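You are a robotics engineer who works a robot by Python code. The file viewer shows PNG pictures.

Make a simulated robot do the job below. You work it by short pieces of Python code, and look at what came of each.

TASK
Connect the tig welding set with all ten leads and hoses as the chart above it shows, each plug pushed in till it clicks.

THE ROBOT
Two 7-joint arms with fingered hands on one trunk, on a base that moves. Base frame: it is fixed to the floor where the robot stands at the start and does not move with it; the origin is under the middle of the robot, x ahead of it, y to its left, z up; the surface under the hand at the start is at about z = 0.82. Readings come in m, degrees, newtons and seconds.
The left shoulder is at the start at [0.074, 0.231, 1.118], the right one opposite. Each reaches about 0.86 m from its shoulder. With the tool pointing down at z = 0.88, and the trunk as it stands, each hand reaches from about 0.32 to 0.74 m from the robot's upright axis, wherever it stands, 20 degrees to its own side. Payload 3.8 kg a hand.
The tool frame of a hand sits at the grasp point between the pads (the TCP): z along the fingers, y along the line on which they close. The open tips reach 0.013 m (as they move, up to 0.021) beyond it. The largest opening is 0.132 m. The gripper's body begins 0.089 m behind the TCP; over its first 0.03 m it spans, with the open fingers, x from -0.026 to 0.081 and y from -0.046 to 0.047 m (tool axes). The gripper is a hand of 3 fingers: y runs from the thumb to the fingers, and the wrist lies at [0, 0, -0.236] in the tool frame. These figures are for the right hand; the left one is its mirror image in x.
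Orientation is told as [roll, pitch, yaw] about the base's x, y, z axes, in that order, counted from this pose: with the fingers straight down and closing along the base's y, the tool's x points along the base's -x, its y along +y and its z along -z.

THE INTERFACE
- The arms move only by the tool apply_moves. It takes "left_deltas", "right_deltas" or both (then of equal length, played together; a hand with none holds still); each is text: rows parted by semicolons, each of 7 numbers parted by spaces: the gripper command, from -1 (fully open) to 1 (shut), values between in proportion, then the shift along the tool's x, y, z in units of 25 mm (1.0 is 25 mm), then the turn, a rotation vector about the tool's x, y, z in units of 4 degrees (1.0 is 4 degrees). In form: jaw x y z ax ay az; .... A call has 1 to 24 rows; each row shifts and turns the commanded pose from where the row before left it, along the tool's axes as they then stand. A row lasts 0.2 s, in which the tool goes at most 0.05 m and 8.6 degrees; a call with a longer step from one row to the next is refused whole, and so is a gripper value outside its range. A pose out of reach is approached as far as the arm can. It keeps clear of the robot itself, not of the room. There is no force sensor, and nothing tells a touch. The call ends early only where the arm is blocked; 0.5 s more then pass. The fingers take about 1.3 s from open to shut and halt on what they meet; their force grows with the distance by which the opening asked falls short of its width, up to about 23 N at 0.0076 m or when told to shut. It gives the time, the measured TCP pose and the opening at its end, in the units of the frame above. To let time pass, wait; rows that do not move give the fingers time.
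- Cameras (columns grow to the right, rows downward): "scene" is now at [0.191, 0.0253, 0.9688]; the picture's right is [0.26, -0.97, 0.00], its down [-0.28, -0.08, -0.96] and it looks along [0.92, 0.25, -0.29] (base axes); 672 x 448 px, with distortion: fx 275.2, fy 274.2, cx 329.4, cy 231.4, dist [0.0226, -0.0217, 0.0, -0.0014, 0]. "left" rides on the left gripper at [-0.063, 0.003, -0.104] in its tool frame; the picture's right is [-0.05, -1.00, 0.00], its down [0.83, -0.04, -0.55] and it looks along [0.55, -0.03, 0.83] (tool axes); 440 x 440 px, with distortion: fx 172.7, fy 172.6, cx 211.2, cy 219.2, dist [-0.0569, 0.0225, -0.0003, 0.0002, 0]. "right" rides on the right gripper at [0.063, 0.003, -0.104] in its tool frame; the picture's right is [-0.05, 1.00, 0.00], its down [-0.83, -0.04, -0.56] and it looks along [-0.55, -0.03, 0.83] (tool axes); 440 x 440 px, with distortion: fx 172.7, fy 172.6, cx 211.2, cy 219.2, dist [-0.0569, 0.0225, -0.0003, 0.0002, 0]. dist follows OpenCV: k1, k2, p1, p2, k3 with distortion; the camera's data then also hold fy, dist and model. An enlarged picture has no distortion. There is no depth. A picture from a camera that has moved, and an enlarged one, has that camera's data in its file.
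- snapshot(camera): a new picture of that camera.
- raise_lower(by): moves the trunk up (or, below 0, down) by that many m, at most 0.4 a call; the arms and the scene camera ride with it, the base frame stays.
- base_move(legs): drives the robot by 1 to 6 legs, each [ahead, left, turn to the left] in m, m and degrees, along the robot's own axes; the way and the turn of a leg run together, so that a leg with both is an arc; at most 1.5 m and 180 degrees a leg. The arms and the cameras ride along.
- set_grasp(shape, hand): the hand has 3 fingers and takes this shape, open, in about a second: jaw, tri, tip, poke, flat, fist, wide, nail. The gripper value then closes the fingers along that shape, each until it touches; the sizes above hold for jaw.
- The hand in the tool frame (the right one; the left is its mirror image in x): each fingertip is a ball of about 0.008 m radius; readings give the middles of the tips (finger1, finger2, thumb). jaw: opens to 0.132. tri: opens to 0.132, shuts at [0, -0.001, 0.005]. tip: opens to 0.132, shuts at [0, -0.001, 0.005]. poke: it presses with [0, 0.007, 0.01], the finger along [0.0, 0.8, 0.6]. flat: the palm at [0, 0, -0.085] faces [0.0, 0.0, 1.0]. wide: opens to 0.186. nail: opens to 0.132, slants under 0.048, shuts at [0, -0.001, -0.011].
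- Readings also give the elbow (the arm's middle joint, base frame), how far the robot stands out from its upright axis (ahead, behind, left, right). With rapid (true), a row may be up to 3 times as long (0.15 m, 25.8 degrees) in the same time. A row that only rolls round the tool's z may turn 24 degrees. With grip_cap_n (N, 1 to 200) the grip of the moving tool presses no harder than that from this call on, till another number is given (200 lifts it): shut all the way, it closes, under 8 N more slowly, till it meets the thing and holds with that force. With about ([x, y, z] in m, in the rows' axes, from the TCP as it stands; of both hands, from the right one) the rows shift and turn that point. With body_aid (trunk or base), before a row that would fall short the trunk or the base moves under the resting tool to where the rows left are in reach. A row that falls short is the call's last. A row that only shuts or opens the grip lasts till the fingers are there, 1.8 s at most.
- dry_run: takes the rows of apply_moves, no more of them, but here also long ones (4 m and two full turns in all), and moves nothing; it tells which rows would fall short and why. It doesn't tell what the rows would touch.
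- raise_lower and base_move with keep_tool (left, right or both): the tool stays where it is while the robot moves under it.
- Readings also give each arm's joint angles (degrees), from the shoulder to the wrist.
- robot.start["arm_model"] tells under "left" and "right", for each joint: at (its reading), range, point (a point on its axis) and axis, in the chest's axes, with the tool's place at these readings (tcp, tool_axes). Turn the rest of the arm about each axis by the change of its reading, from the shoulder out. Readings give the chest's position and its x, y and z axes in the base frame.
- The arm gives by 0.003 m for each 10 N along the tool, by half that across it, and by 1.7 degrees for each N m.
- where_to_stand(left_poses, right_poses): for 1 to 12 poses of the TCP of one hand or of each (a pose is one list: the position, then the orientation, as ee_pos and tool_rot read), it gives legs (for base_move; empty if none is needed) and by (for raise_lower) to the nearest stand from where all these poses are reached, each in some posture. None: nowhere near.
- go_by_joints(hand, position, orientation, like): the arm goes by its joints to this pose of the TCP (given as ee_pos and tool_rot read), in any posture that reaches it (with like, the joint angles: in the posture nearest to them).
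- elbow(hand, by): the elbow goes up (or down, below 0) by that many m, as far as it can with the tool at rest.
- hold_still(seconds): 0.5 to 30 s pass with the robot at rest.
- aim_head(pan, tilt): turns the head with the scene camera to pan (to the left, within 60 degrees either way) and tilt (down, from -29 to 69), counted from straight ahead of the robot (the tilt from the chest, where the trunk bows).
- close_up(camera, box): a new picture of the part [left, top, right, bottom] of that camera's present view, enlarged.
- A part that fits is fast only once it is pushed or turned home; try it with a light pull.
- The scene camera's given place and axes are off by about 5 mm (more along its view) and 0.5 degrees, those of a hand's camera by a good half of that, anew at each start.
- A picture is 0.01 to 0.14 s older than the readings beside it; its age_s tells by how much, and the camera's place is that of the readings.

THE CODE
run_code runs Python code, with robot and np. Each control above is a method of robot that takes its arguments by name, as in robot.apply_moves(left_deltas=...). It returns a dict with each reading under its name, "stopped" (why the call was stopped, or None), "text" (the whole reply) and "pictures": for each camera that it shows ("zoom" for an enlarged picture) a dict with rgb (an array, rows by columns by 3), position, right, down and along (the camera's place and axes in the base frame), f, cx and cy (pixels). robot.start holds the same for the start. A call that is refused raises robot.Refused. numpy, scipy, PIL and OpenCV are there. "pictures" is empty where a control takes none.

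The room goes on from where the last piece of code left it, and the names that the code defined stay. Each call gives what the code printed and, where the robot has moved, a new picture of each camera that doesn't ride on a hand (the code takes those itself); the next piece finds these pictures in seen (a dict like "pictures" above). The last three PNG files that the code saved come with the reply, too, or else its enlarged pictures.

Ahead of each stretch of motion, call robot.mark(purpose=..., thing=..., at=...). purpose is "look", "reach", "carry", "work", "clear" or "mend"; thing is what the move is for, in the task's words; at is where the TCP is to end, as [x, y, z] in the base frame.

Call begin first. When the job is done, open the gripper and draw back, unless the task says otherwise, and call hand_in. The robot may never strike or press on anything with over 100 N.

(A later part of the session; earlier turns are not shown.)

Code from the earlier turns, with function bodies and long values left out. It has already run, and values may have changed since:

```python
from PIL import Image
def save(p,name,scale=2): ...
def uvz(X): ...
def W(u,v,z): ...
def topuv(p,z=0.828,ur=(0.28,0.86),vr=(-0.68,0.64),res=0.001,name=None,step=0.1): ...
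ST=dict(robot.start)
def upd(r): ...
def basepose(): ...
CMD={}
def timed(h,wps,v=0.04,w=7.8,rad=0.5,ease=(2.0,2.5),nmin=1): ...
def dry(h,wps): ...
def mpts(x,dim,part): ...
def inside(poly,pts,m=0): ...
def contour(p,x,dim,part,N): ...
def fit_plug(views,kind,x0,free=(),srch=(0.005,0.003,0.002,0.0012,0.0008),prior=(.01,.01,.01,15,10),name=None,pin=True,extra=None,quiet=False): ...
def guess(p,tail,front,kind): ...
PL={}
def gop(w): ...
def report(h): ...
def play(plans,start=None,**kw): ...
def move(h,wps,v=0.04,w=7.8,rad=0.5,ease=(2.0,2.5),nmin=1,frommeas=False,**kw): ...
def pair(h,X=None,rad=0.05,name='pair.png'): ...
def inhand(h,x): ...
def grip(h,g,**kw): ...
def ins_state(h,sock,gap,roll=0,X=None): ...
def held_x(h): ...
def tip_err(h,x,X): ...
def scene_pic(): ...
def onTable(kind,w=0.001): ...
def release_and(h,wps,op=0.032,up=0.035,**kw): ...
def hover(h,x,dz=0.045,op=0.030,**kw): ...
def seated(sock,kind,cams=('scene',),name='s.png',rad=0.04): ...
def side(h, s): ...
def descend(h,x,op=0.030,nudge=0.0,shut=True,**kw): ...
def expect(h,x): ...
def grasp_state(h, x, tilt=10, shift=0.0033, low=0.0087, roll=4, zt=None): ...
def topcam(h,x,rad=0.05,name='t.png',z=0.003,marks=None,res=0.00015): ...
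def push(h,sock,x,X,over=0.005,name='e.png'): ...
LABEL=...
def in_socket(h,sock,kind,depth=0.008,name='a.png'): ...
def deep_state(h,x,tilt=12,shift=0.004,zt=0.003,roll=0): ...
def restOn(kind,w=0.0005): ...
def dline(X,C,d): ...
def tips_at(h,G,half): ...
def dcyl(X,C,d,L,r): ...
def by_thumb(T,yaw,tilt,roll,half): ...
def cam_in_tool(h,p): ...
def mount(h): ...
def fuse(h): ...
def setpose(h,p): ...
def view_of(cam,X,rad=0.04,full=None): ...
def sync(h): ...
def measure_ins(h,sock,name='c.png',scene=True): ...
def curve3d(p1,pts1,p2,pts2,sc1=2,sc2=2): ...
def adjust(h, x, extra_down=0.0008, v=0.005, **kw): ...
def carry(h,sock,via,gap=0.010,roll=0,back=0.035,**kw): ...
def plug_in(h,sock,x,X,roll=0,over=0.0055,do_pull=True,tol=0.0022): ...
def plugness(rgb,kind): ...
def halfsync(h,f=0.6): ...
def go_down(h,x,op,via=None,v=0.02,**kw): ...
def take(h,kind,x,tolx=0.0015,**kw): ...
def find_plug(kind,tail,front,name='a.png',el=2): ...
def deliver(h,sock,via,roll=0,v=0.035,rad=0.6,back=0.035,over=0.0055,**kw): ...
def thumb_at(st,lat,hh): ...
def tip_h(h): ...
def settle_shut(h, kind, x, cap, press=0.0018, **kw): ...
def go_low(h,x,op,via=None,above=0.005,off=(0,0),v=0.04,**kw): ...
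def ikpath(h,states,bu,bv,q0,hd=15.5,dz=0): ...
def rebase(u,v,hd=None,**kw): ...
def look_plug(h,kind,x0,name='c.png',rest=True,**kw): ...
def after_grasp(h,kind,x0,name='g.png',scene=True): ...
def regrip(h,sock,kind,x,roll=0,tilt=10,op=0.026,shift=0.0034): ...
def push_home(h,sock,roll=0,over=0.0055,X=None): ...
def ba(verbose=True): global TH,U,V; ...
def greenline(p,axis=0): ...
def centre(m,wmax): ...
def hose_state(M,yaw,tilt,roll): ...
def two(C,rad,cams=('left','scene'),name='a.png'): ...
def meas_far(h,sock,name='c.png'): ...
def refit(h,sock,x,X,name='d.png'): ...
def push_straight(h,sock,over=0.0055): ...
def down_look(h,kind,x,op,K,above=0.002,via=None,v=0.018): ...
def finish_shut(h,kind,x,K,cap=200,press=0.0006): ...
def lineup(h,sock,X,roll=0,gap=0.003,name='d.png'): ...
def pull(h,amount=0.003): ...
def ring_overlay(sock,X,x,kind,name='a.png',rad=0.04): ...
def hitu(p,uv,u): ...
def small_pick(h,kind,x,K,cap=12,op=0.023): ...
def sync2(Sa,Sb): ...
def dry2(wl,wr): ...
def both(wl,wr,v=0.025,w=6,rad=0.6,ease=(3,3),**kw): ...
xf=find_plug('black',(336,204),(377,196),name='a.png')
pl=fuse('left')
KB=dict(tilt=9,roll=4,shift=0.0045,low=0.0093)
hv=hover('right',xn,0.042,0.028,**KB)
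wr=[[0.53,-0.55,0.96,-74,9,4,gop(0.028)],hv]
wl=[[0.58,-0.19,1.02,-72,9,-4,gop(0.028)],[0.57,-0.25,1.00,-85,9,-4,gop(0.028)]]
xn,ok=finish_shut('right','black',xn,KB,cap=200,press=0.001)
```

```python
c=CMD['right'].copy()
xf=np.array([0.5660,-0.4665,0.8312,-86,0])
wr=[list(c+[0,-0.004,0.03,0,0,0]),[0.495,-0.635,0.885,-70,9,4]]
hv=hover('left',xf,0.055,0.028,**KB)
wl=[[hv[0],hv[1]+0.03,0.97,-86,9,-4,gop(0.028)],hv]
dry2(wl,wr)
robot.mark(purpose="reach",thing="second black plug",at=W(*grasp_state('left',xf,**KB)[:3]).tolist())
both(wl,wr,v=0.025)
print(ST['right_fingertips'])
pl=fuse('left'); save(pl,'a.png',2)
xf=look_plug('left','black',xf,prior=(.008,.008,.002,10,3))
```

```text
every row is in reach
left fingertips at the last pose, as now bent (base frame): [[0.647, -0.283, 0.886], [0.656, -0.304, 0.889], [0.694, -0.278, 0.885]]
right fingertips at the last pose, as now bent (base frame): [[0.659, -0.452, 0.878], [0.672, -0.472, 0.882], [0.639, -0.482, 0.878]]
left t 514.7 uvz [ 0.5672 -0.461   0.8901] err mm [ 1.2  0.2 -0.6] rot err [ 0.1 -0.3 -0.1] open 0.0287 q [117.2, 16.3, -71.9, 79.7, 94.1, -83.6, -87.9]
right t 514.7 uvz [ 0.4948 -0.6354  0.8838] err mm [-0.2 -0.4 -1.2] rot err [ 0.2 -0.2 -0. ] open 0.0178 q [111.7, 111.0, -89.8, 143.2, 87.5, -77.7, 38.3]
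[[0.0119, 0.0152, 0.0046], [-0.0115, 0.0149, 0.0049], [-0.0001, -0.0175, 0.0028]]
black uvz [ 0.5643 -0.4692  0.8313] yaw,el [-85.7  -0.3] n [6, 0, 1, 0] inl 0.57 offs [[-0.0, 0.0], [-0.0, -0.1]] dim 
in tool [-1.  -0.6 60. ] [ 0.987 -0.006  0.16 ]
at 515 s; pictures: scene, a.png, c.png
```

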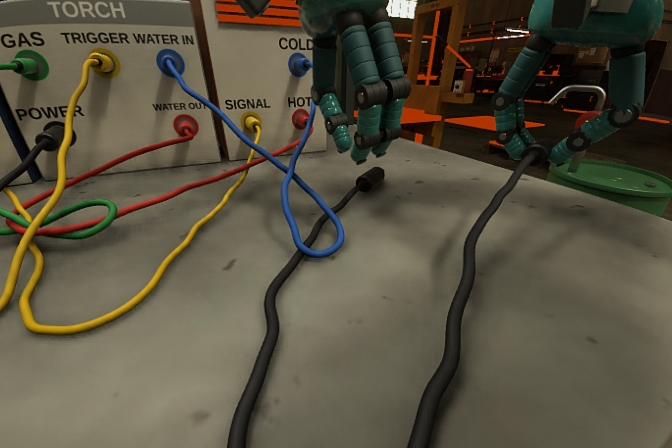

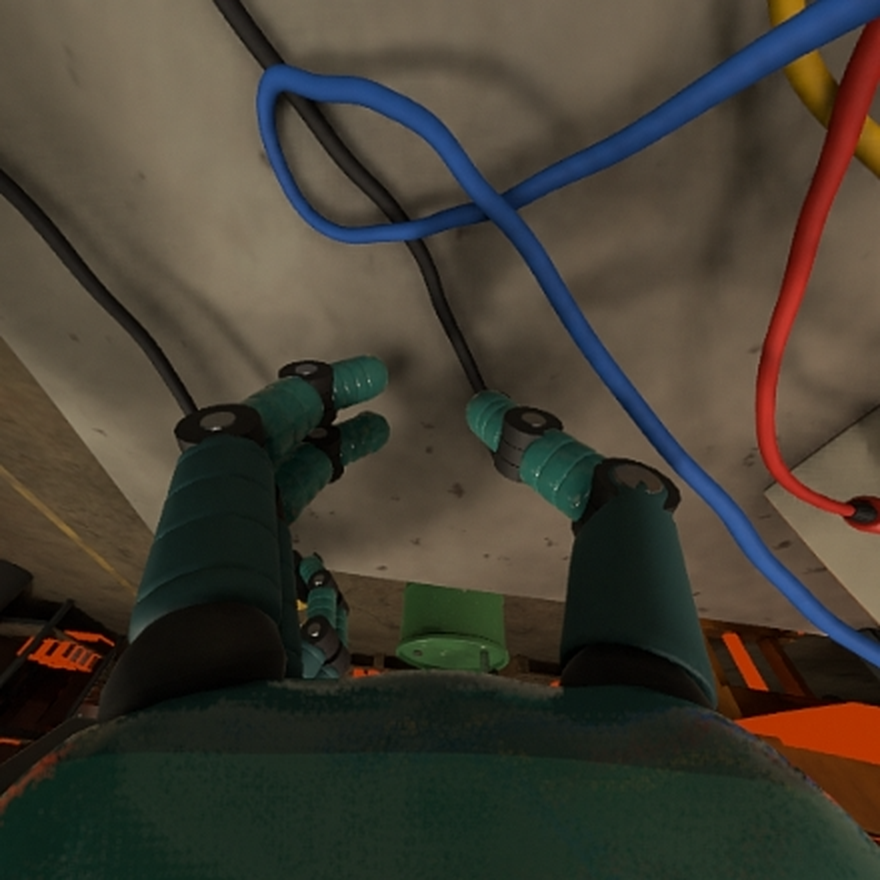

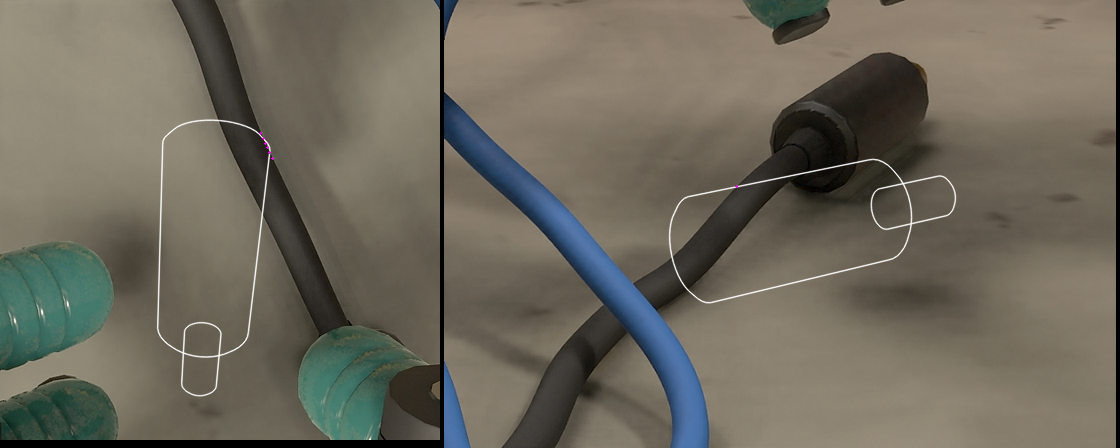

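```python
xf=find_plug('black',(362,184),(379,174),name='a.png')
G=grasp_state('left',xf,**KB); print(G)
dry('left',[G+[0,0,0.04,0,0,0],G])
print(uvz(np.array(ST['left_elbow'])),uvz(np.array(ST['right_elbow'])) ) if 'left_elbow' in ST else print(ST.keys())
topuv(scene_pic(),z=0.828,ur=(0.30,0.82),vr=(-0.72,0.0),res=0.0007,name='b.png')
```

```text
black uvz [ 0.6128 -0.5134  0.8315] yaw,el [-55.2  -0.6] n [75, 7] inl 0.88 offs [[-0.0, -1.2]] dim 
[  0.61    -0.5089   0.8359 -55.2094   9.      -4.    ]
every row is in reach
left fingertips at the last pose, as now bent (base frame): [[0.704, -0.33, 0.831], [0.723, -0.344, 0.834], [0.742, -0.302, 0.83]]
[ 0.5432 -0.1278  1.1096] [ 0.279  -0.8284  1.1874]
at 515 s; pictures: scene, a.png, b.png
```

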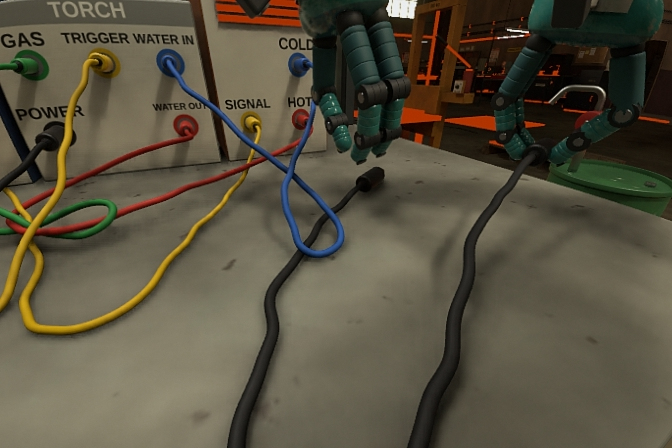

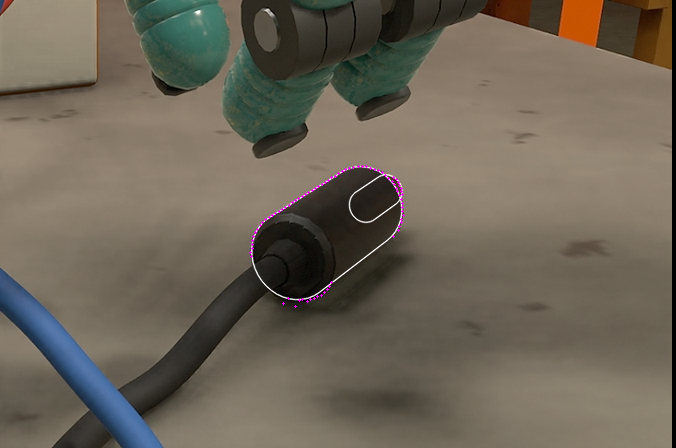

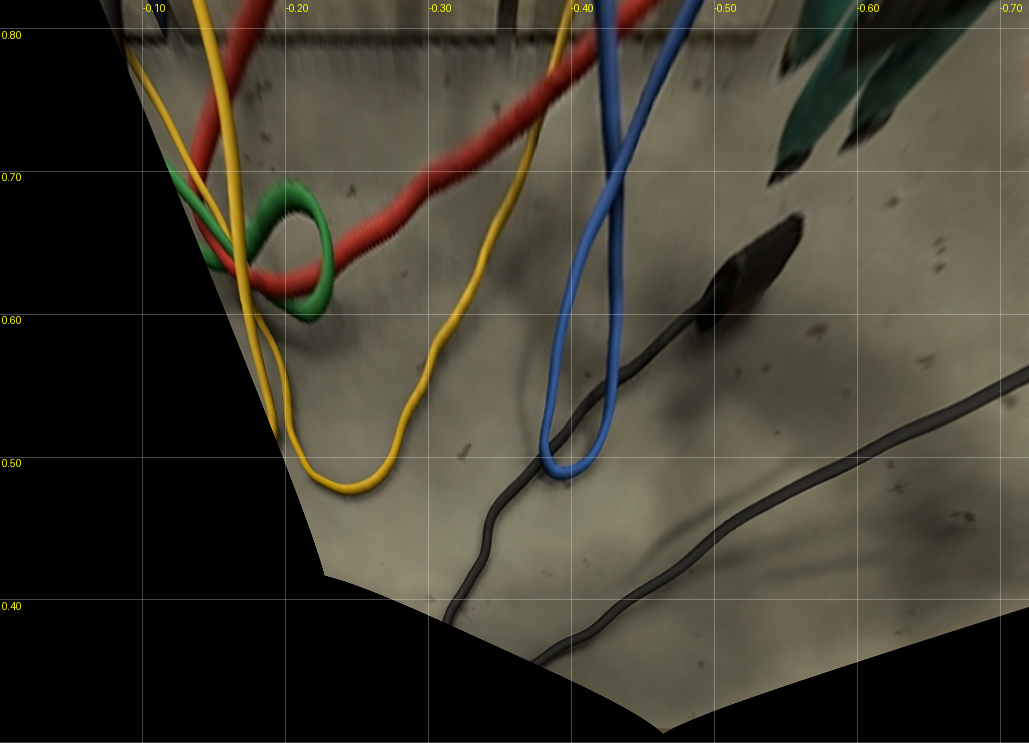

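```python
robot.mark(purpose="reach",thing="second black plug",at=W(*G[:3]).tolist())
halfsync('left')
move('left',[list(G+[0,0,0.05,0,0,0]),list(G+[0,0,0.03,0,0,0])],v=0.02,w=6)
fuse('left'); xf=look_plug('left','black',xf,prior=(.005,.005,.002,8,3))
G=grasp_state('left',xf,**KB); print(G)
```

```text
left t 516.9 uvz [ 0.6084 -0.5086  0.8661] err mm [-1.6  0.3  0.2] rot err [-0.1  0.1 -0.1] open 0.0287 q [118.3, 6.5, -74.7, 62.2, 89.9, -79.5, -64.8]
black uvz [ 0.6123 -0.5121  0.832 ] yaw,el [-55.8  -1. ] n [79, 22, 66, 3] inl 0.85 offs [[0.0, 0.0], [0.7, -0.3]] dim 
in tool [-0.1 -3.1 33.9] [0.985 0.007 0.175]
[  0.6096  -0.5075   0.8365 -55.7717   9.      -4.    ]
at 517 s; pictures: scene, c.png
```

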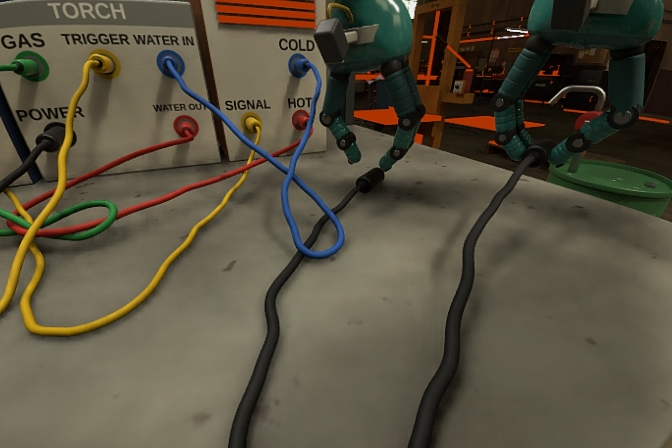

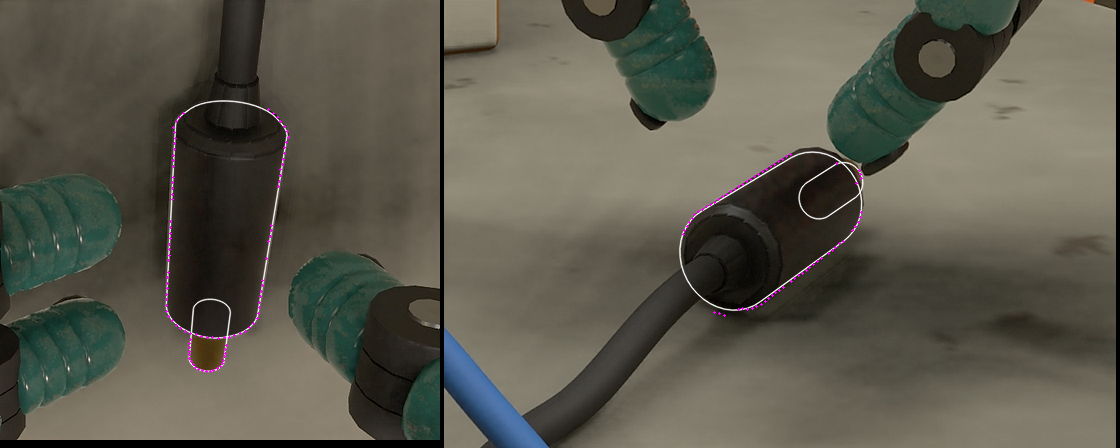

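```python
halfsync('left')
move('left',[list(G+[0,0,0.012,0,0,0]),list(G+[0,0,0.0015,0,0,0])],v=0.014,rad=0.6,ease=(1.5,3))
xf=look_plug('left','black',xf); print(tip_h('left'))
xf,ok=finish_shut('left','black',xf,KB,cap=200,press=0.001)
print(xf,ok,ST['left_opening'])
```

```text
left t 518.2 uvz [ 0.6093 -0.5083  0.8369] err mm [-0.3 -0.8 -1.1] rot err [-0.2  0.1 -0. ] open 0.0287 q [115.9, 5.7, -77.1, 61.5, 89.0, -76.5, -65.7]
black uvz [ 0.6128 -0.5125  0.8316] yaw,el [-55.8  -0.2] n [82, 18, 55, 4] inl 0.89 offs [[0.0, -0.0], [0.3, -0.8]] dim 
in tool [ 4.7 -0.2  6.1] [ 0.987 -0.001  0.161]
[0.0107 0.0147 0.0111]
to go [ 0.3 -0.2 -0.8] [ 0.  -0.1  0.3]
left t 520.0 uvz [ 0.6099 -0.5078  0.8369] err mm [ 0.  -0.1  0.8] rot err [-0.   0.  -0.1] open 0.0179 q [116.0, 5.3, -77.4, 61.2, 88.8, -76.7, -65.7]
[[-0.0118, 0.016, 0.0047], [0.0118, 0.0159, 0.0055], [-0.0002, -0.017, 0.003]]
black uvz [ 0.6127 -0.5128  0.8324] yaw,el [-55.6  -0.3] n [74, 18, 63, 5] inl 0.86 offs [[-0.0, -0.0], [0.1, -0.2]] dim 
in hand [ 5.1 -0.1  4.7] [ 0.987 -0.004  0.159]
tips [0.0103 0.0131 0.0116]
[  0.6127  -0.5128   0.8324 -55.557   -0.2737] True 0.0179
at 520 s; pictures: scene, c.png, g.png
```

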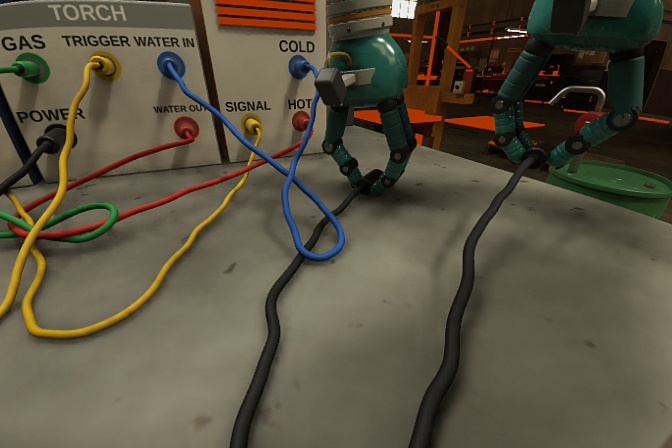

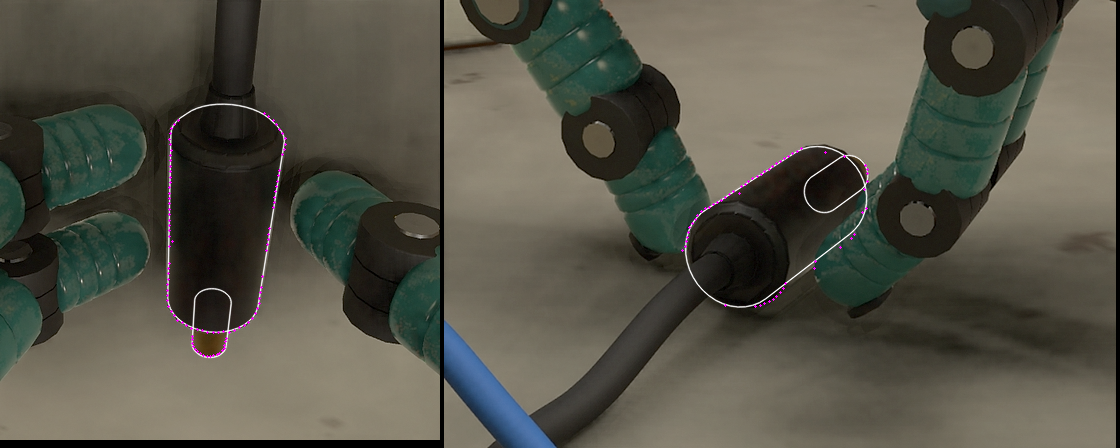

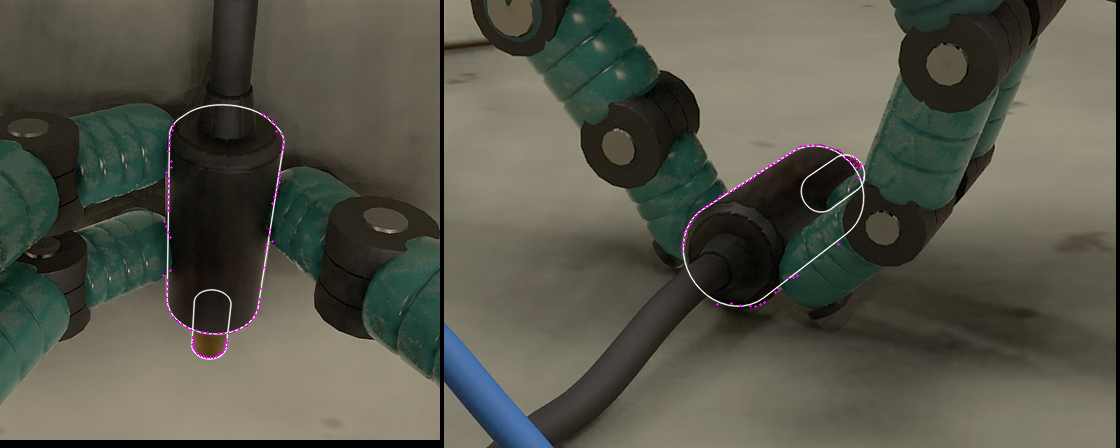

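```python
cl=CMD['left'].copy(); cr=CMD['right'].copy()
wl=[list(cl+[-0.004,0,0.028,0,0,0]),[0.485,-0.505,0.875,-68,9,-3],[0.475,-0.45,0.99,-50,15,0],[0.56,-0.19,1.17,0,28,0]]
wr=[list(cr+[-0.003,-0.02,0.003,0,0,0]),[0.475,-0.70,0.895,-70,9,3],[0.485,-0.66,0.99,-50,15,0],[0.56,-0.41,1.17,0,28,0]]
dry2(wl,wr)
SL=timed('left',wl,0.025,6,0.6,(3,3)); SR=timed('right',wr,0.025,6,0.6,(3,3)); print(len(SL),len(SR))
n=max(len(SL),len(SR)); SL=timed('left',wl,0.025,6,0.6,(3,3),nmin=n); SR=timed('right',wr,0.025,6,0.6,(3,3),nmin=n)
for a,b in zip(SL,SR): print(a[:5].round(3),b[:5].round(3),np.linalg.norm(a[:2]-b[:2]).round(3))
```

```text
every row is in reach
left fingertips at the last pose, as now bent (base frame): [[0.587, -0.044, 1.16], [0.608, -0.038, 1.171], [0.587, -0.01, 1.167]]
right fingertips at the last pose, as now bent (base frame): [[0.641, -0.225, 1.161], [0.661, -0.219, 1.172], [0.659, -0.253, 1.168]]
27 23
[  0.609  -0.508   0.84  -55.728   8.938] [  0.495  -0.638   0.885 -70.      9.   ] 0.174
[  0.607  -0.508   0.852 -55.763   8.938] [  0.493  -0.648   0.887 -70.      9.   ] 0.181
[  0.594  -0.507   0.865 -56.988   8.944] [  0.489  -0.664   0.889 -70.      9.   ] 0.188
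[  0.57   -0.507   0.867 -59.422   8.957] [  0.482  -0.682   0.892 -69.959   9.012] 0.196
[  0.545  -0.506   0.87  -61.86    8.969] [  0.476  -0.695   0.904 -67.988   9.604] 0.201
[  0.522  -0.505   0.874 -63.875   9.101] [  0.478  -0.688   0.923 -64.121  10.764] 0.189
[  0.501  -0.5     0.884 -64.58    9.564] [  0.48   -0.681   0.941 -60.285  11.915] 0.182
[  0.487  -0.492   0.902 -63.343  10.418] [  0.482  -0.672   0.959 -56.466  13.049] 0.18
[  0.481  -0.482   0.923 -60.493  11.502] [  0.485  -0.662   0.976 -52.719  14.134] 0.18
[  0.479  -0.471   0.945 -57.074  12.634] [  0.488  -0.65    0.991 -49.09   15.159] 0.179
[  0.479  -0.459   0.965 -53.515  13.764] [  0.492  -0.636   1.005 -45.613  16.115] 0.178
[  0.48   -0.444   0.984 -49.842  14.876] [  0.497  -0.621   1.018 -42.311  16.997] 0.178
[  0.483  -0.428   1.002 -46.107  15.953] [  0.501  -0.606   1.029 -39.161  17.818] 0.179
[  0.488  -0.41    1.017 -42.371  16.977] [  0.506  -0.59    1.04  -36.029  18.633] 0.181
[  0.494  -0.391   1.031 -38.678  17.944] [  0.511  -0.574   1.052 -32.896  19.447] 0.184
[  0.501  -0.372   1.044 -34.995  18.901] [  0.515  -0.559   1.063 -29.763  20.262] 0.187
[  0.507  -0.353   1.057 -31.312  19.859] [  0.52   -0.543   1.074 -26.631  21.076] 0.191
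[  0.513  -0.334   1.071 -27.628  20.817] [  0.525  -0.527   1.085 -23.498  21.891] 0.194
[  0.519  -0.315   1.084 -23.945  21.774] [  0.529  -0.512   1.097 -20.365  22.705] 0.198
[  0.526  -0.295   1.097 -20.262  22.732] [  0.534  -0.496   1.108 -17.233  23.52 ] 0.201
[  0.532  -0.276   1.11  -16.579  23.69 ] [  0.539  -0.48    1.119 -14.1    24.334] 0.204
[  0.538  -0.257   1.124 -12.895  24.647] [  0.544  -0.465   1.131 -10.967  25.148] 0.208
[ 0.544 -0.238  1.137 -9.212 25.605] [ 0.548 -0.449  1.142 -7.835 25.963] 0.211
[ 0.551 -0.219  1.15  -5.529 26.563] [ 0.553 -0.434  1.153 -4.702 26.777] 0.215
[ 0.556 -0.203  1.161 -2.458 27.361] [ 0.557 -0.42   1.162 -2.091 27.456] 0.218
[ 0.559 -0.193  1.168 -0.615 27.84 ] [ 0.559 -0.413  1.168 -0.523 27.864] 0.219
[ 0.56 -0.19  1.17  0.   28.  ] [ 0.56 -0.41  1.17  0.   28.  ] 0.22
at 520 s; pictures: scene
```

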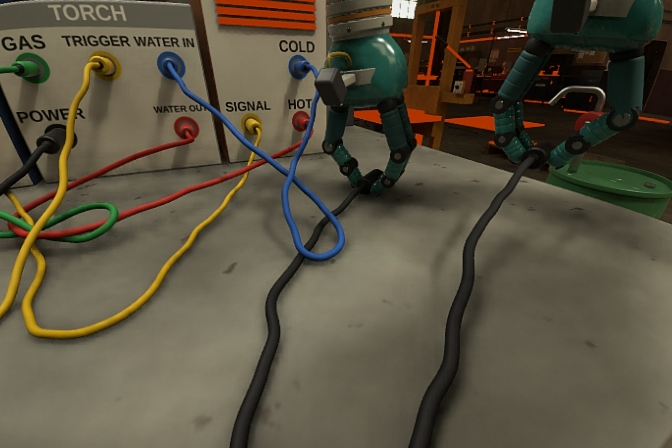

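```python
wl=[list(cl+[-0.004,0,0.028,0,0,0]),[0.485,-0.50,0.875,-68,9,-3],[0.48,-0.44,0.99,-50,15,0],[0.57,-0.19,1.17,0,28,0]]
wr=[list(cr+[-0.003,-0.025,0.003,0,0,0]),[0.475,-0.71,0.895,-68,9,3],[0.49,-0.675,0.99,-48,15,0],[0.57,-0.41,1.17,0,28,0]]
robot.mark(purpose="carry",thing="black lead to PLUS and WORK",at=W(0.57,-0.19,1.17).tolist())
both(wl,wr,v=0.025,w=6)
print(ST['left_fingertips'],ST['right_fingertips'])
pl=fuse('left'); pr=fuse('right')
Image.fromarray(np.hstack([pl['rgb'],pr['rgb']])).resize((1320,660)).save('a.png')
```

```text
left t 526.1 uvz [ 0.5719 -0.19    1.171 ] err mm [1.9 0.  1. ] rot err [-0.1  0.2  0.1] open 0.0179 q [143.5, 64.0, -65.2, 115.4, 104.7, -102.3, -4.6]
right t 526.1 uvz [ 0.5715 -0.4092  1.1724] err mm [1.5 0.8 2.4] rot err [-0.  -0.1 -0. ] open 0.0177 q [143.9, 70.1, -66.0, 118.0, 106.0, -101.6, -7.3]
[[-0.0118, 0.016, 0.0047], [0.0118, 0.0159, 0.0055], [-0.0002, -0.017, 0.003]] [[0.0119, 0.0152, 0.0046], [-0.0115, 0.0149, 0.0049], [-0.0001, -0.0175, 0.0028]]
at 526 s; pictures: scene, a.png
```

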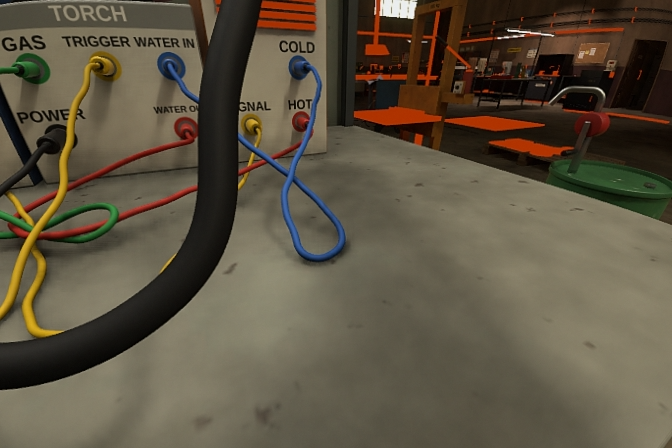

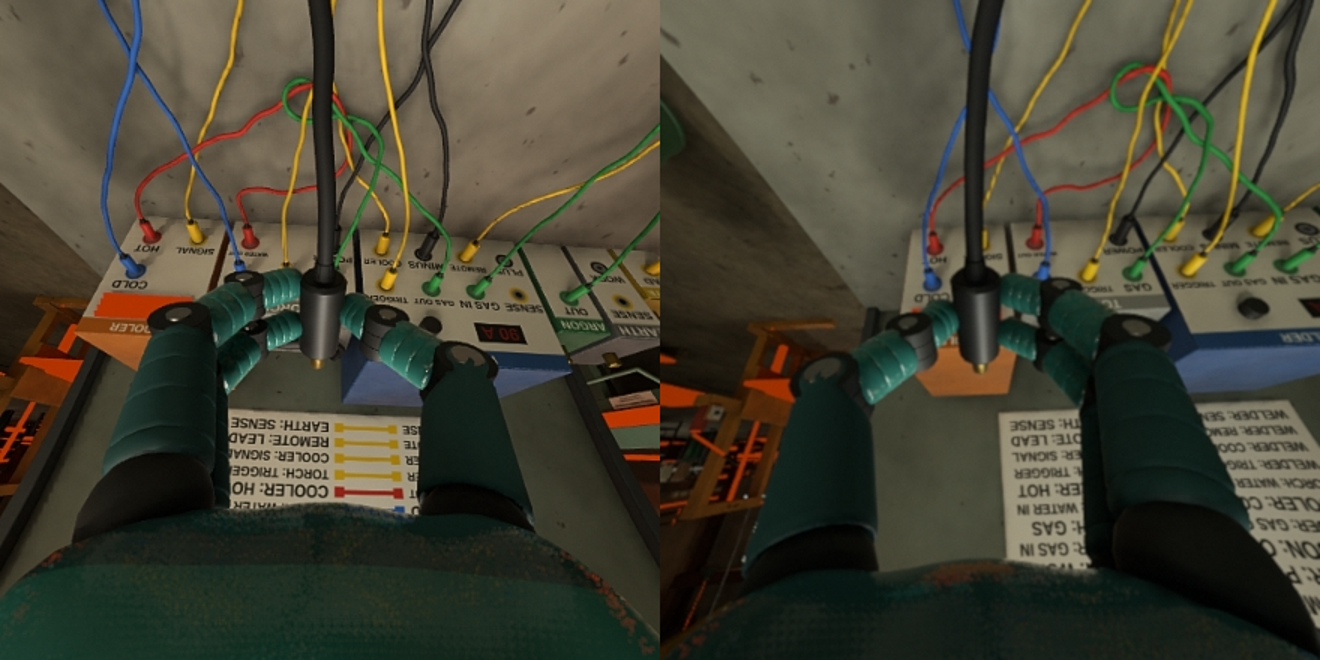

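```python
robot.mark(purpose="carry",thing="black lead to PLUS and WORK",at=W(0.555,0.36,1.17).tolist())
rebase(0.13,0.26)
upd(robot.aim_head(pan=0,tilt=17))
print(basepose(),CMD,ST['left_opening'],ST['right_opening'])
pl=fuse('left'); pr=fuse('right')
Image.fromarray(np.hstack([pl['rgb'],pr['rgb']])).resize((1320,660)).save('a.png')
save(scene_pic(),'b.png',2)
```

```text
base [0.1264 0.268  0.    ] 16.6
(array([0.0465, 0.2928, 0.    ]), 16.6) {'right': array([ 0.5547,  0.1462,  1.1715, -0.0477, 28.1034,  0.028 ]), 'left': array([ 0.5557,  0.3651,  1.1704,  0.0824, 27.8283, -0.0906])} 0.0177 0.018
at 533 s; pictures: scene, a.png, b.png
```

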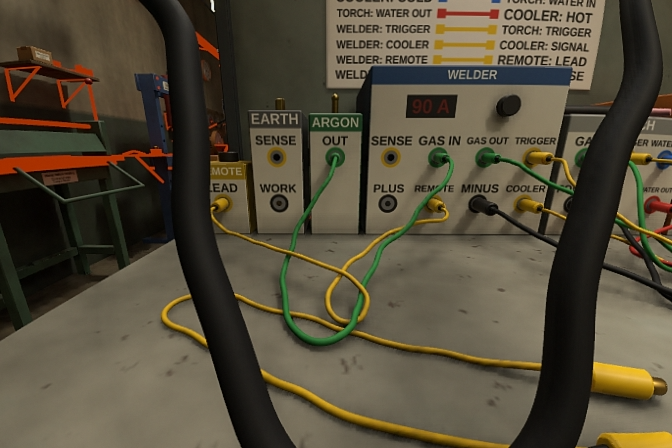

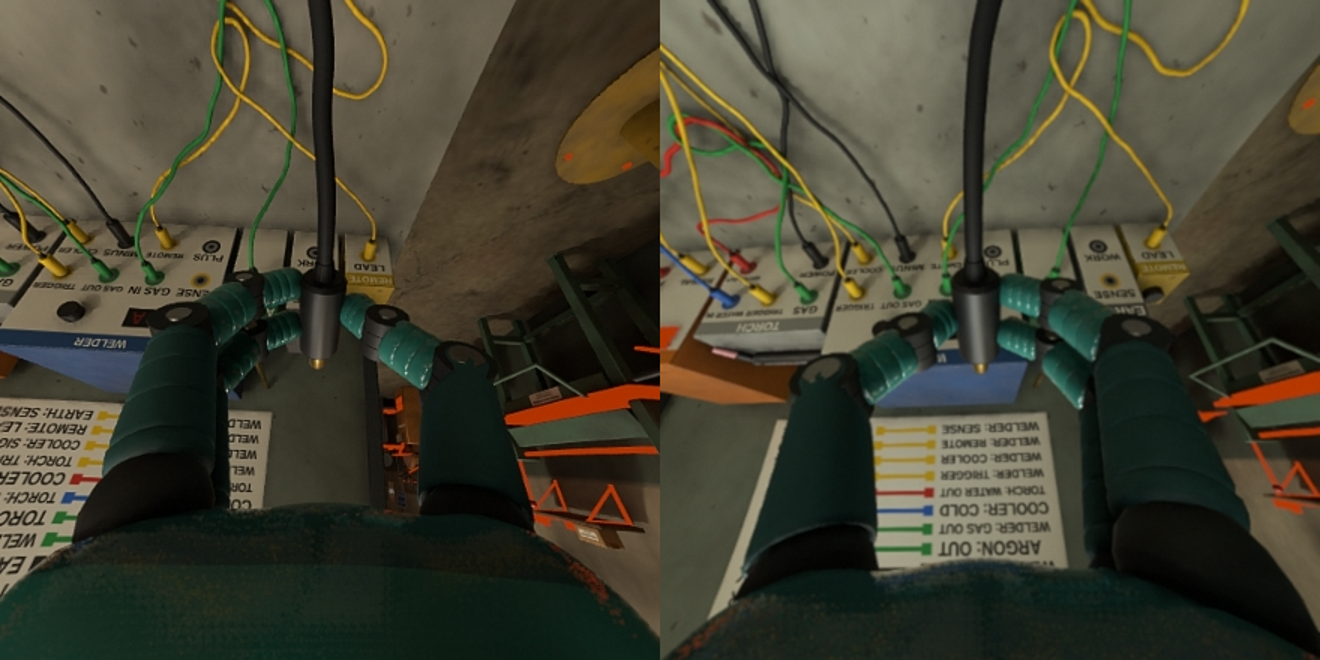

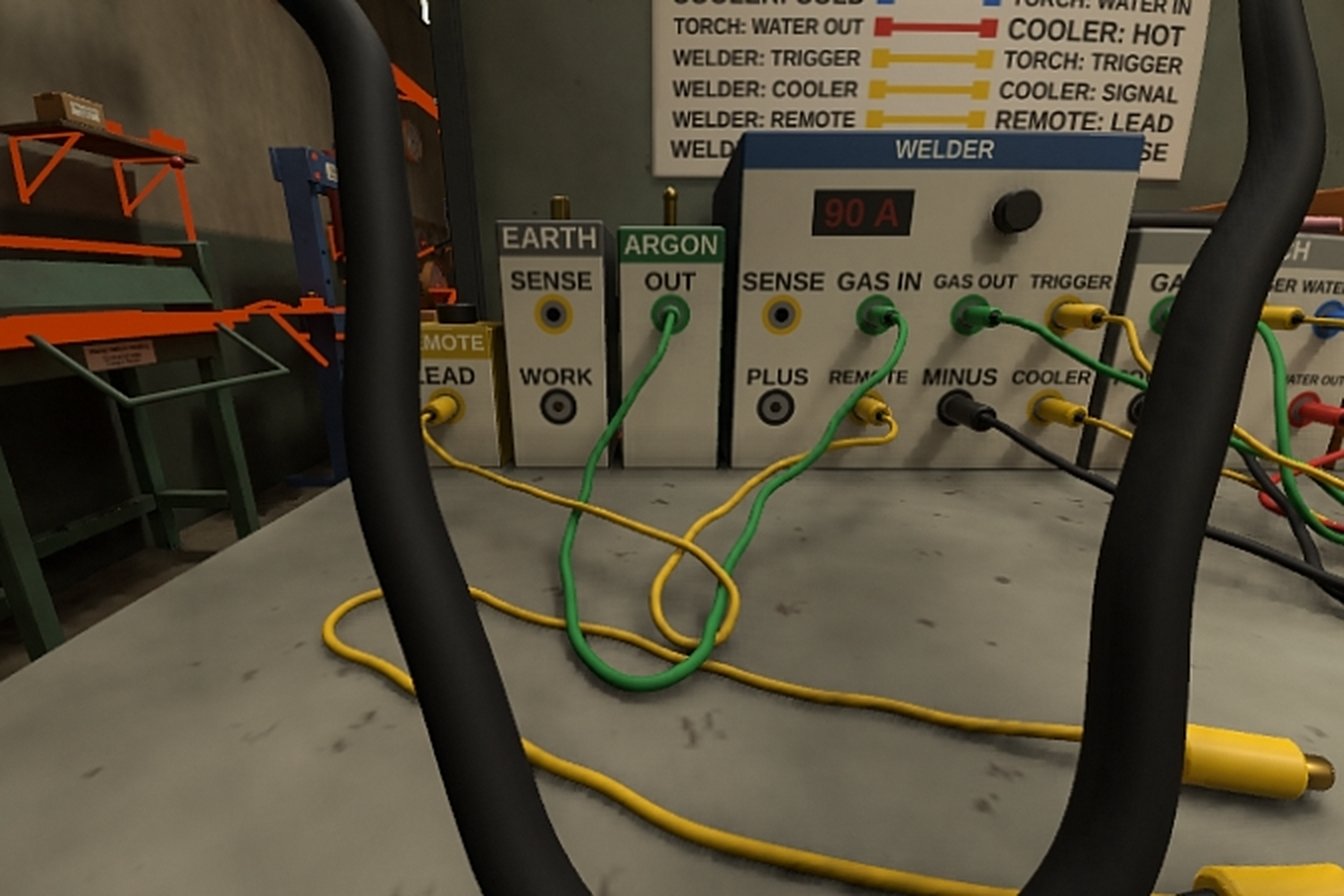

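```python
IL=ins_state('left','WORK',0.010,0); IR=ins_state('right','PLUS',0.010,0); print(IL,IR)
wl=[[0.69,0.367,1.03,0,15,0],list(IL+[-0.014,0,0.02,0,0,0]),list(IL)]
wr=[[0.69,0.170,1.03,0,15,0],list(IR+[-0.014,0.002,0.02,0,0,0]),list(IR)]
dry2(wl,wr)
robot.mark(purpose="carry",thing="black plugs to %s and %s"%(LABEL['WORK'],LABEL['PLUS']),at=W(*IL[:3]).tolist())
both(wl,wr,v=0.026,w=5,ease=(3,4))
print(ST['left_fingertips'],ST['right_fingertips'])
xl,XL=measure_ins('left','WORK',name='a.png'); xr,XR=measure_ins('right','PLUS',name='b.png')
```

```text
[ 0.7534  0.3649  0.8845 -0.2291  9.1209  0.    ] [0.7555 0.1709 0.885  0.3881 9.0408 0.    ]
every row is in reach
left fingertips at the last pose, as now bent (base frame): [[0.616, 0.543, 0.878], [0.638, 0.549, 0.882], [0.618, 0.578, 0.882]]
right fingertips at the last pose, as now bent (base frame): [[0.663, 0.387, 0.877], [0.686, 0.394, 0.881], [0.683, 0.36, 0.881]]
left t 537.1 uvz [0.7525 0.3662 0.8852] err mm [-0.9  1.4  0.7] rot err [ 0.1 -0.3  0.1] open 0.0177 q [113.8, 45.6, -80.6, 76.4, 89.0, -81.2, -34.4]
right t 537.1 uvz [0.7551 0.1722 0.8859] err mm [-0.5  1.4  0.9] rot err [ 0.1 -0.1  0.1] open 0.018 q [113.8, 46.7, -80.9, 76.3, 89.7, -80.9, -35.1]
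[[-0.0118, 0.016, 0.0047], [0.0118, 0.0159, 0.0055], [-0.0002, -0.017, 0.003]] [[0.0119, 0.0152, 0.0046], [-0.0115, 0.0149, 0.0049], [-0.0001, -0.0175, 0.0028]]
black uvz [0.7584 0.3656 0.882 ] yaw,el [ 0.1 -1. ] n [73, 17, 45, 0] inl 0.9 offs [[0.0, 0.0], [0.2, 0.8]] dim 
ring (np.float64(16.78), 60) vs model [-0.4 -0.7 -0.1] | tip-socket mm [-10.4   1.5   0.8] in hand [ 4.8 -0.   4.4] [ 0.983 -0.005  0.181]
black uvz [0.7578 0.1715 0.8823] yaw,el [-0.1 -1.4] n [72, 16, 43, 0] inl 0.75 offs [[0.0, 0.0], [0.0, 0.0]] dim 
ring (np.float64(16.78), 58) vs model [-0.4  0.1 -0.5] | tip-socket mm [-11.1   1.4   1.2] in hand [-2.5 -1.   3.9] [-0.983 -0.01   0.182]
at 537 s; pictures: scene, a.png, b.png
```

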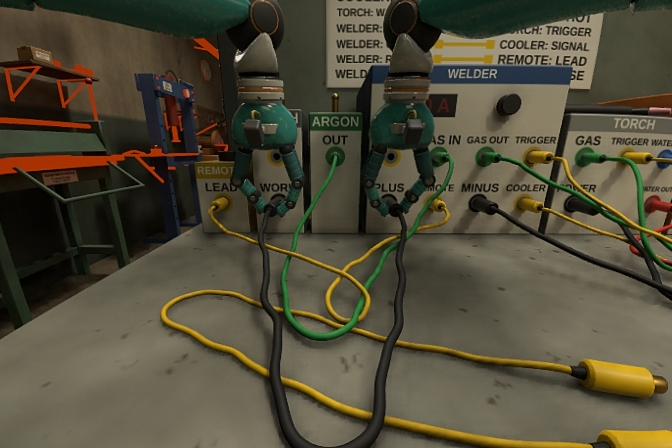

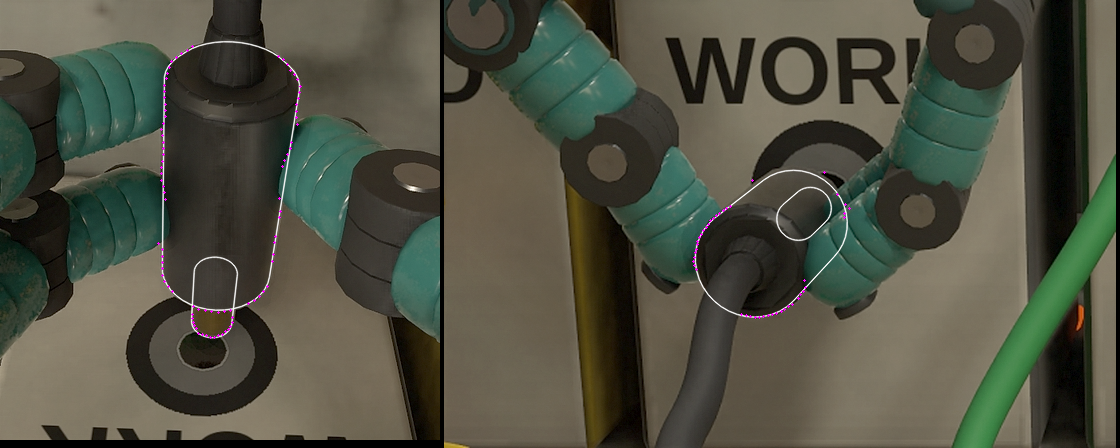

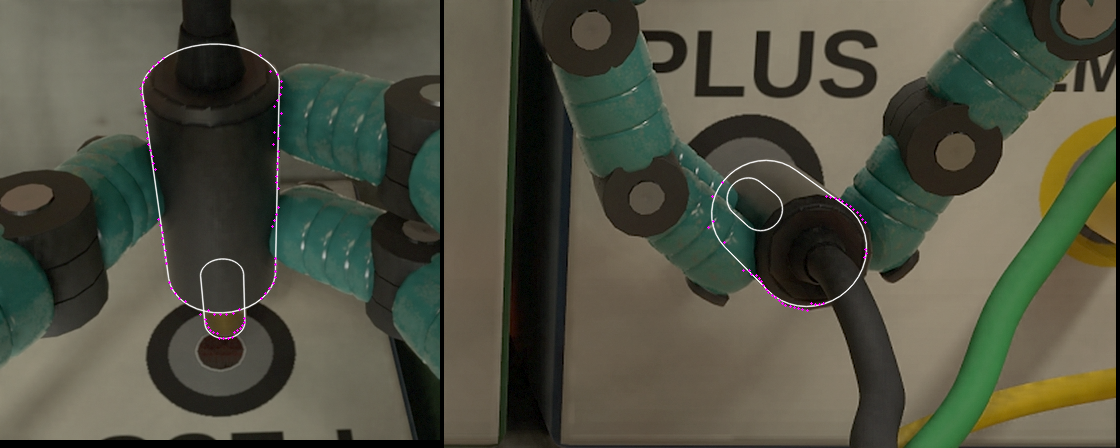

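```python
xl,XL,ok=plug_in('left','WORK',xl,XL,roll=0); print(ok)
```

```text
left t 537.8 uvz [0.7604 0.3641 0.8843] err mm [-0.4  0.5  1.5] rot err [-0.1  0.2  0.3] open 0.0177 q [113.5, 44.9, -80.3, 74.6, 88.6, -80.4, -35.3]
black uvz [0.7655 0.3647 0.8799] yaw,el [ 0.4 -0.6] n [64, 17, 32, 0] inl 0.86 offs [[0.0, 0.0], [0.7, 0.2]] dim 
ring (np.float64(16.93), 54) vs model [-1.   0.1 -0.5] | tip-socket mm [-2.7 -0.1 -0.6] in hand [4.8 0.  4.7] [ 0.983 -0.008  0.183]
left t 539.7 uvz [0.7794 0.3638 0.8847] err mm [-5.6  0.1  1.3] rot err [-0.1  0.4  0.1] open 0.0178 q [113.5, 41.9, -79.9, 67.2, 88.9, -80.9, -40.0]
[[-0.0118, 0.016, 0.0047], [0.0119, 0.0146, 0.0057], [-0.0002, -0.017, 0.003]]
black uvz [0.784  0.3642 0.8813] yaw,el [1.1 2.6] n [57, 0, 41, 0] inl 0.85 offs [[-0.0, 0.0], [0.0, 0.4]] dim 
ring (np.float64(16.88), 43) vs model [-0.2 -0.5 -0.2] | tip-socket mm [14.9  0.6  2.7] in hand [ 4.4 -0.3  4.5] [ 0.992 -0.023  0.125]
left t 540.8 uvz [0.7779 0.3626 0.8851] err mm [ 2.1 -1.   1.7] rot err [-0.1 -0.3  0.1] open 0.0177 q [113.5, 42.7, -79.8, 69.3, 88.1, -80.5, -38.4]
hand came back mm 0.9
black uvz [0.7835 0.3647 0.8826] yaw,el [3.5 9. ] n [48, 0, 51, 0] inl 0.73 offs [[-0.0, 0.0], [-0.3, -0.8]] dim 
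ring (np.float64(16.85), 44) vs model [-0.2 -0.7 -0.9] | tip-socket mm [13.9  2.8  9.1] in hand [ 5.3 -1.2  3.1] [ 0.998 -0.062  0.025]
True
at 541 s; pictures: scene, d.png, e.png, f.png
```

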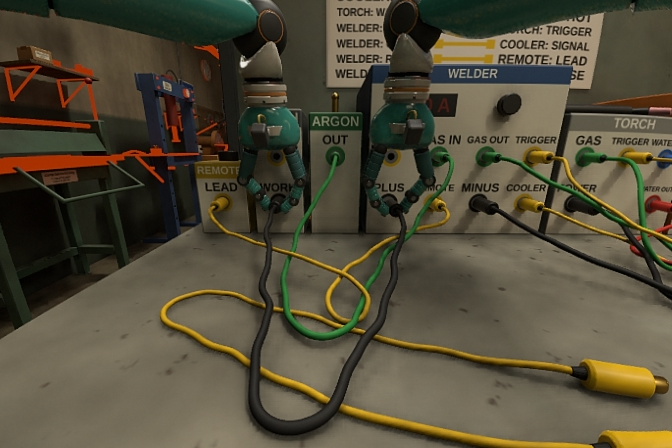

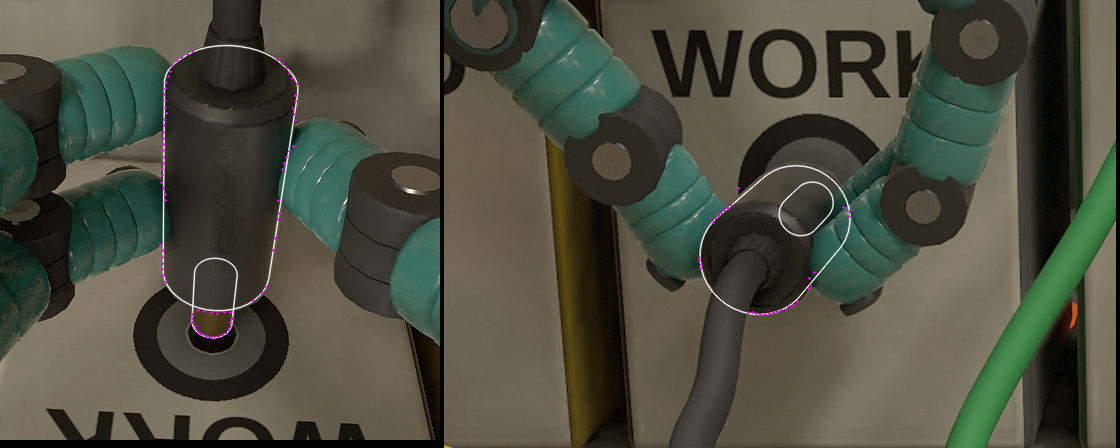

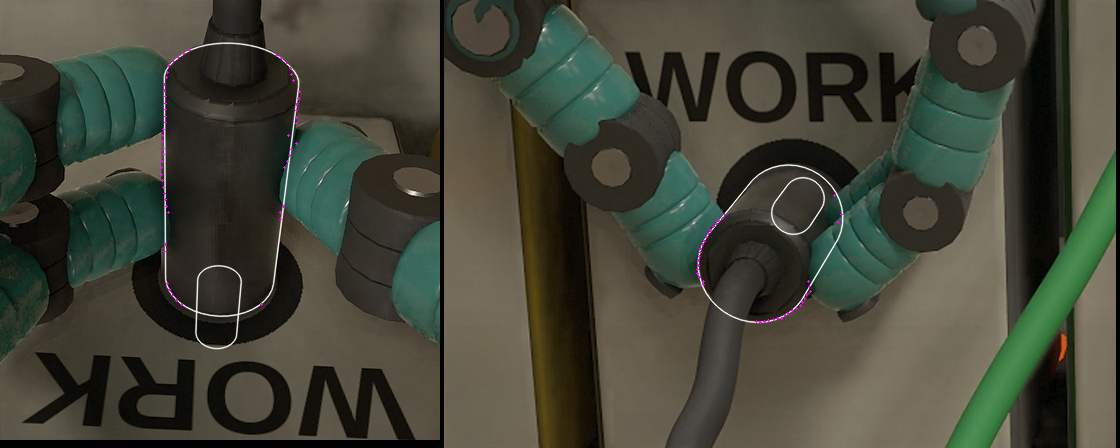

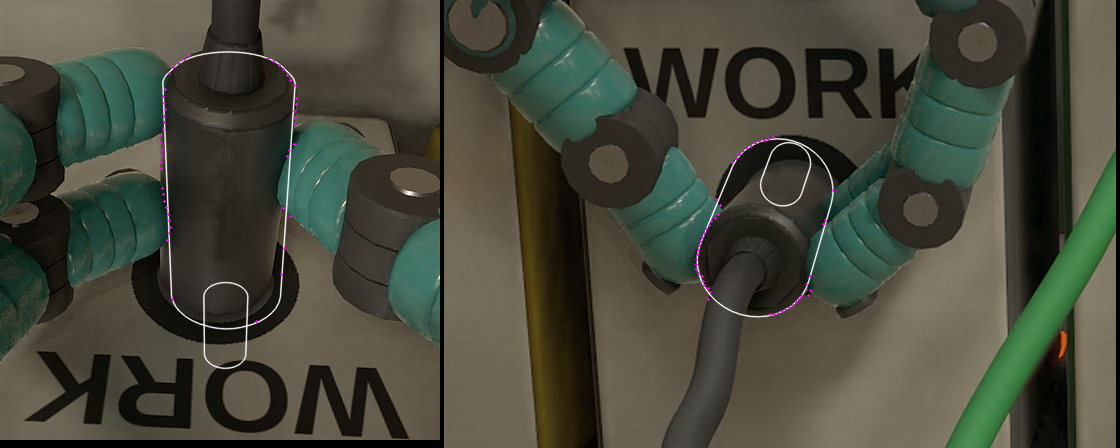

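```python
xr,XR=measure_ins('right','PLUS',name='b.png')
xr,XR,ok=plug_in('right','PLUS',xr,XR,roll=0); print(ok)
```

```text
black uvz [0.7592 0.1709 0.8822] yaw,el [-0.1 -1.1] n [73, 16, 45, 0] inl 0.8 offs [[0.0, 0.0], [0.7, 0.9]] dim 
ring (np.float64(16.64), 59) vs model [ 0.3 -0.4  0.3] | tip-socket mm [-10.3   1.3   0.6] in hand [-2.4 -1.   4. ] [-0.984 -0.008  0.177]
right t 541.6 uvz [0.7629 0.1714 0.8834] err mm [ 0.2  1.9 -0.2] rot err [ 0.1  0.2 -0. ] open 0.018 q [113.5, 46.2, -80.9, 75.1, 89.0, -80.2, -35.7]
black uvz [0.7655 0.1702 0.8801] yaw,el [-0.1 -0.9] n [68, 16, 44, 0] inl 0.78 offs [[-0.0, 0.0], [-0.1, 0.3]] dim 
ring (np.float64(16.75), 56) vs model [-0.2 -0.5  0.2] | tip-socket mm [-3.5  0.7 -1.3] in hand [-2.5 -1.   4. ] [-0.982 -0.009  0.187]
right t 543.4 uvz [0.7831 0.1706 0.8847] err mm [-4.6  1.8 -0.2] rot err [0.1 0.5 0.2] open 0.0181 q [113.5, 42.8, -81.4, 66.8, 90.0, -80.0, -41.0]
[[0.0119, 0.0152, 0.0046], [-0.0115, 0.0149, 0.0049], [-0.0001, -0.0175, 0.0028]]
black uvz [0.7855 0.1697 0.8812] yaw,el [1.3 0.5] n [56, 0, 52, 0] inl 0.85 offs [[0.0, 0.0], [0.7, 0.4]] dim 
ring (np.float64(16.63), 40) vs model [ 0.1 -0.5  0. ] | tip-socket mm [16.2  1.1  1. ] in hand [-2.  -0.8  4.1] [-0.987  0.012  0.157]
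right t 544.3 uvz [0.7819 0.1699 0.8858] err mm [2.  1.  0.9] rot err [-0.1 -0.3  0. ] open 0.0181 q [113.4, 43.7, -81.3, 68.8, 89.3, -79.6, -39.7]
hand came back mm 1.0
black uvz [0.7852 0.1689 0.8836] yaw,el [-0.   8.4] n [54, 0, 54, 0] inl 0.67 offs [[0.0, 0.0], [0.4, -0.3]] dim 
ring (np.float64(16.74), 41) vs model [-0.1 -0.8  0.9] | tip-socket mm [15.6 -0.3  7.9] in hand [-3.1 -1.1  3. ] [-0.999 -0.009  0.034]
True
at 544 s; pictures: scene, d.png, e.png, f.png
```

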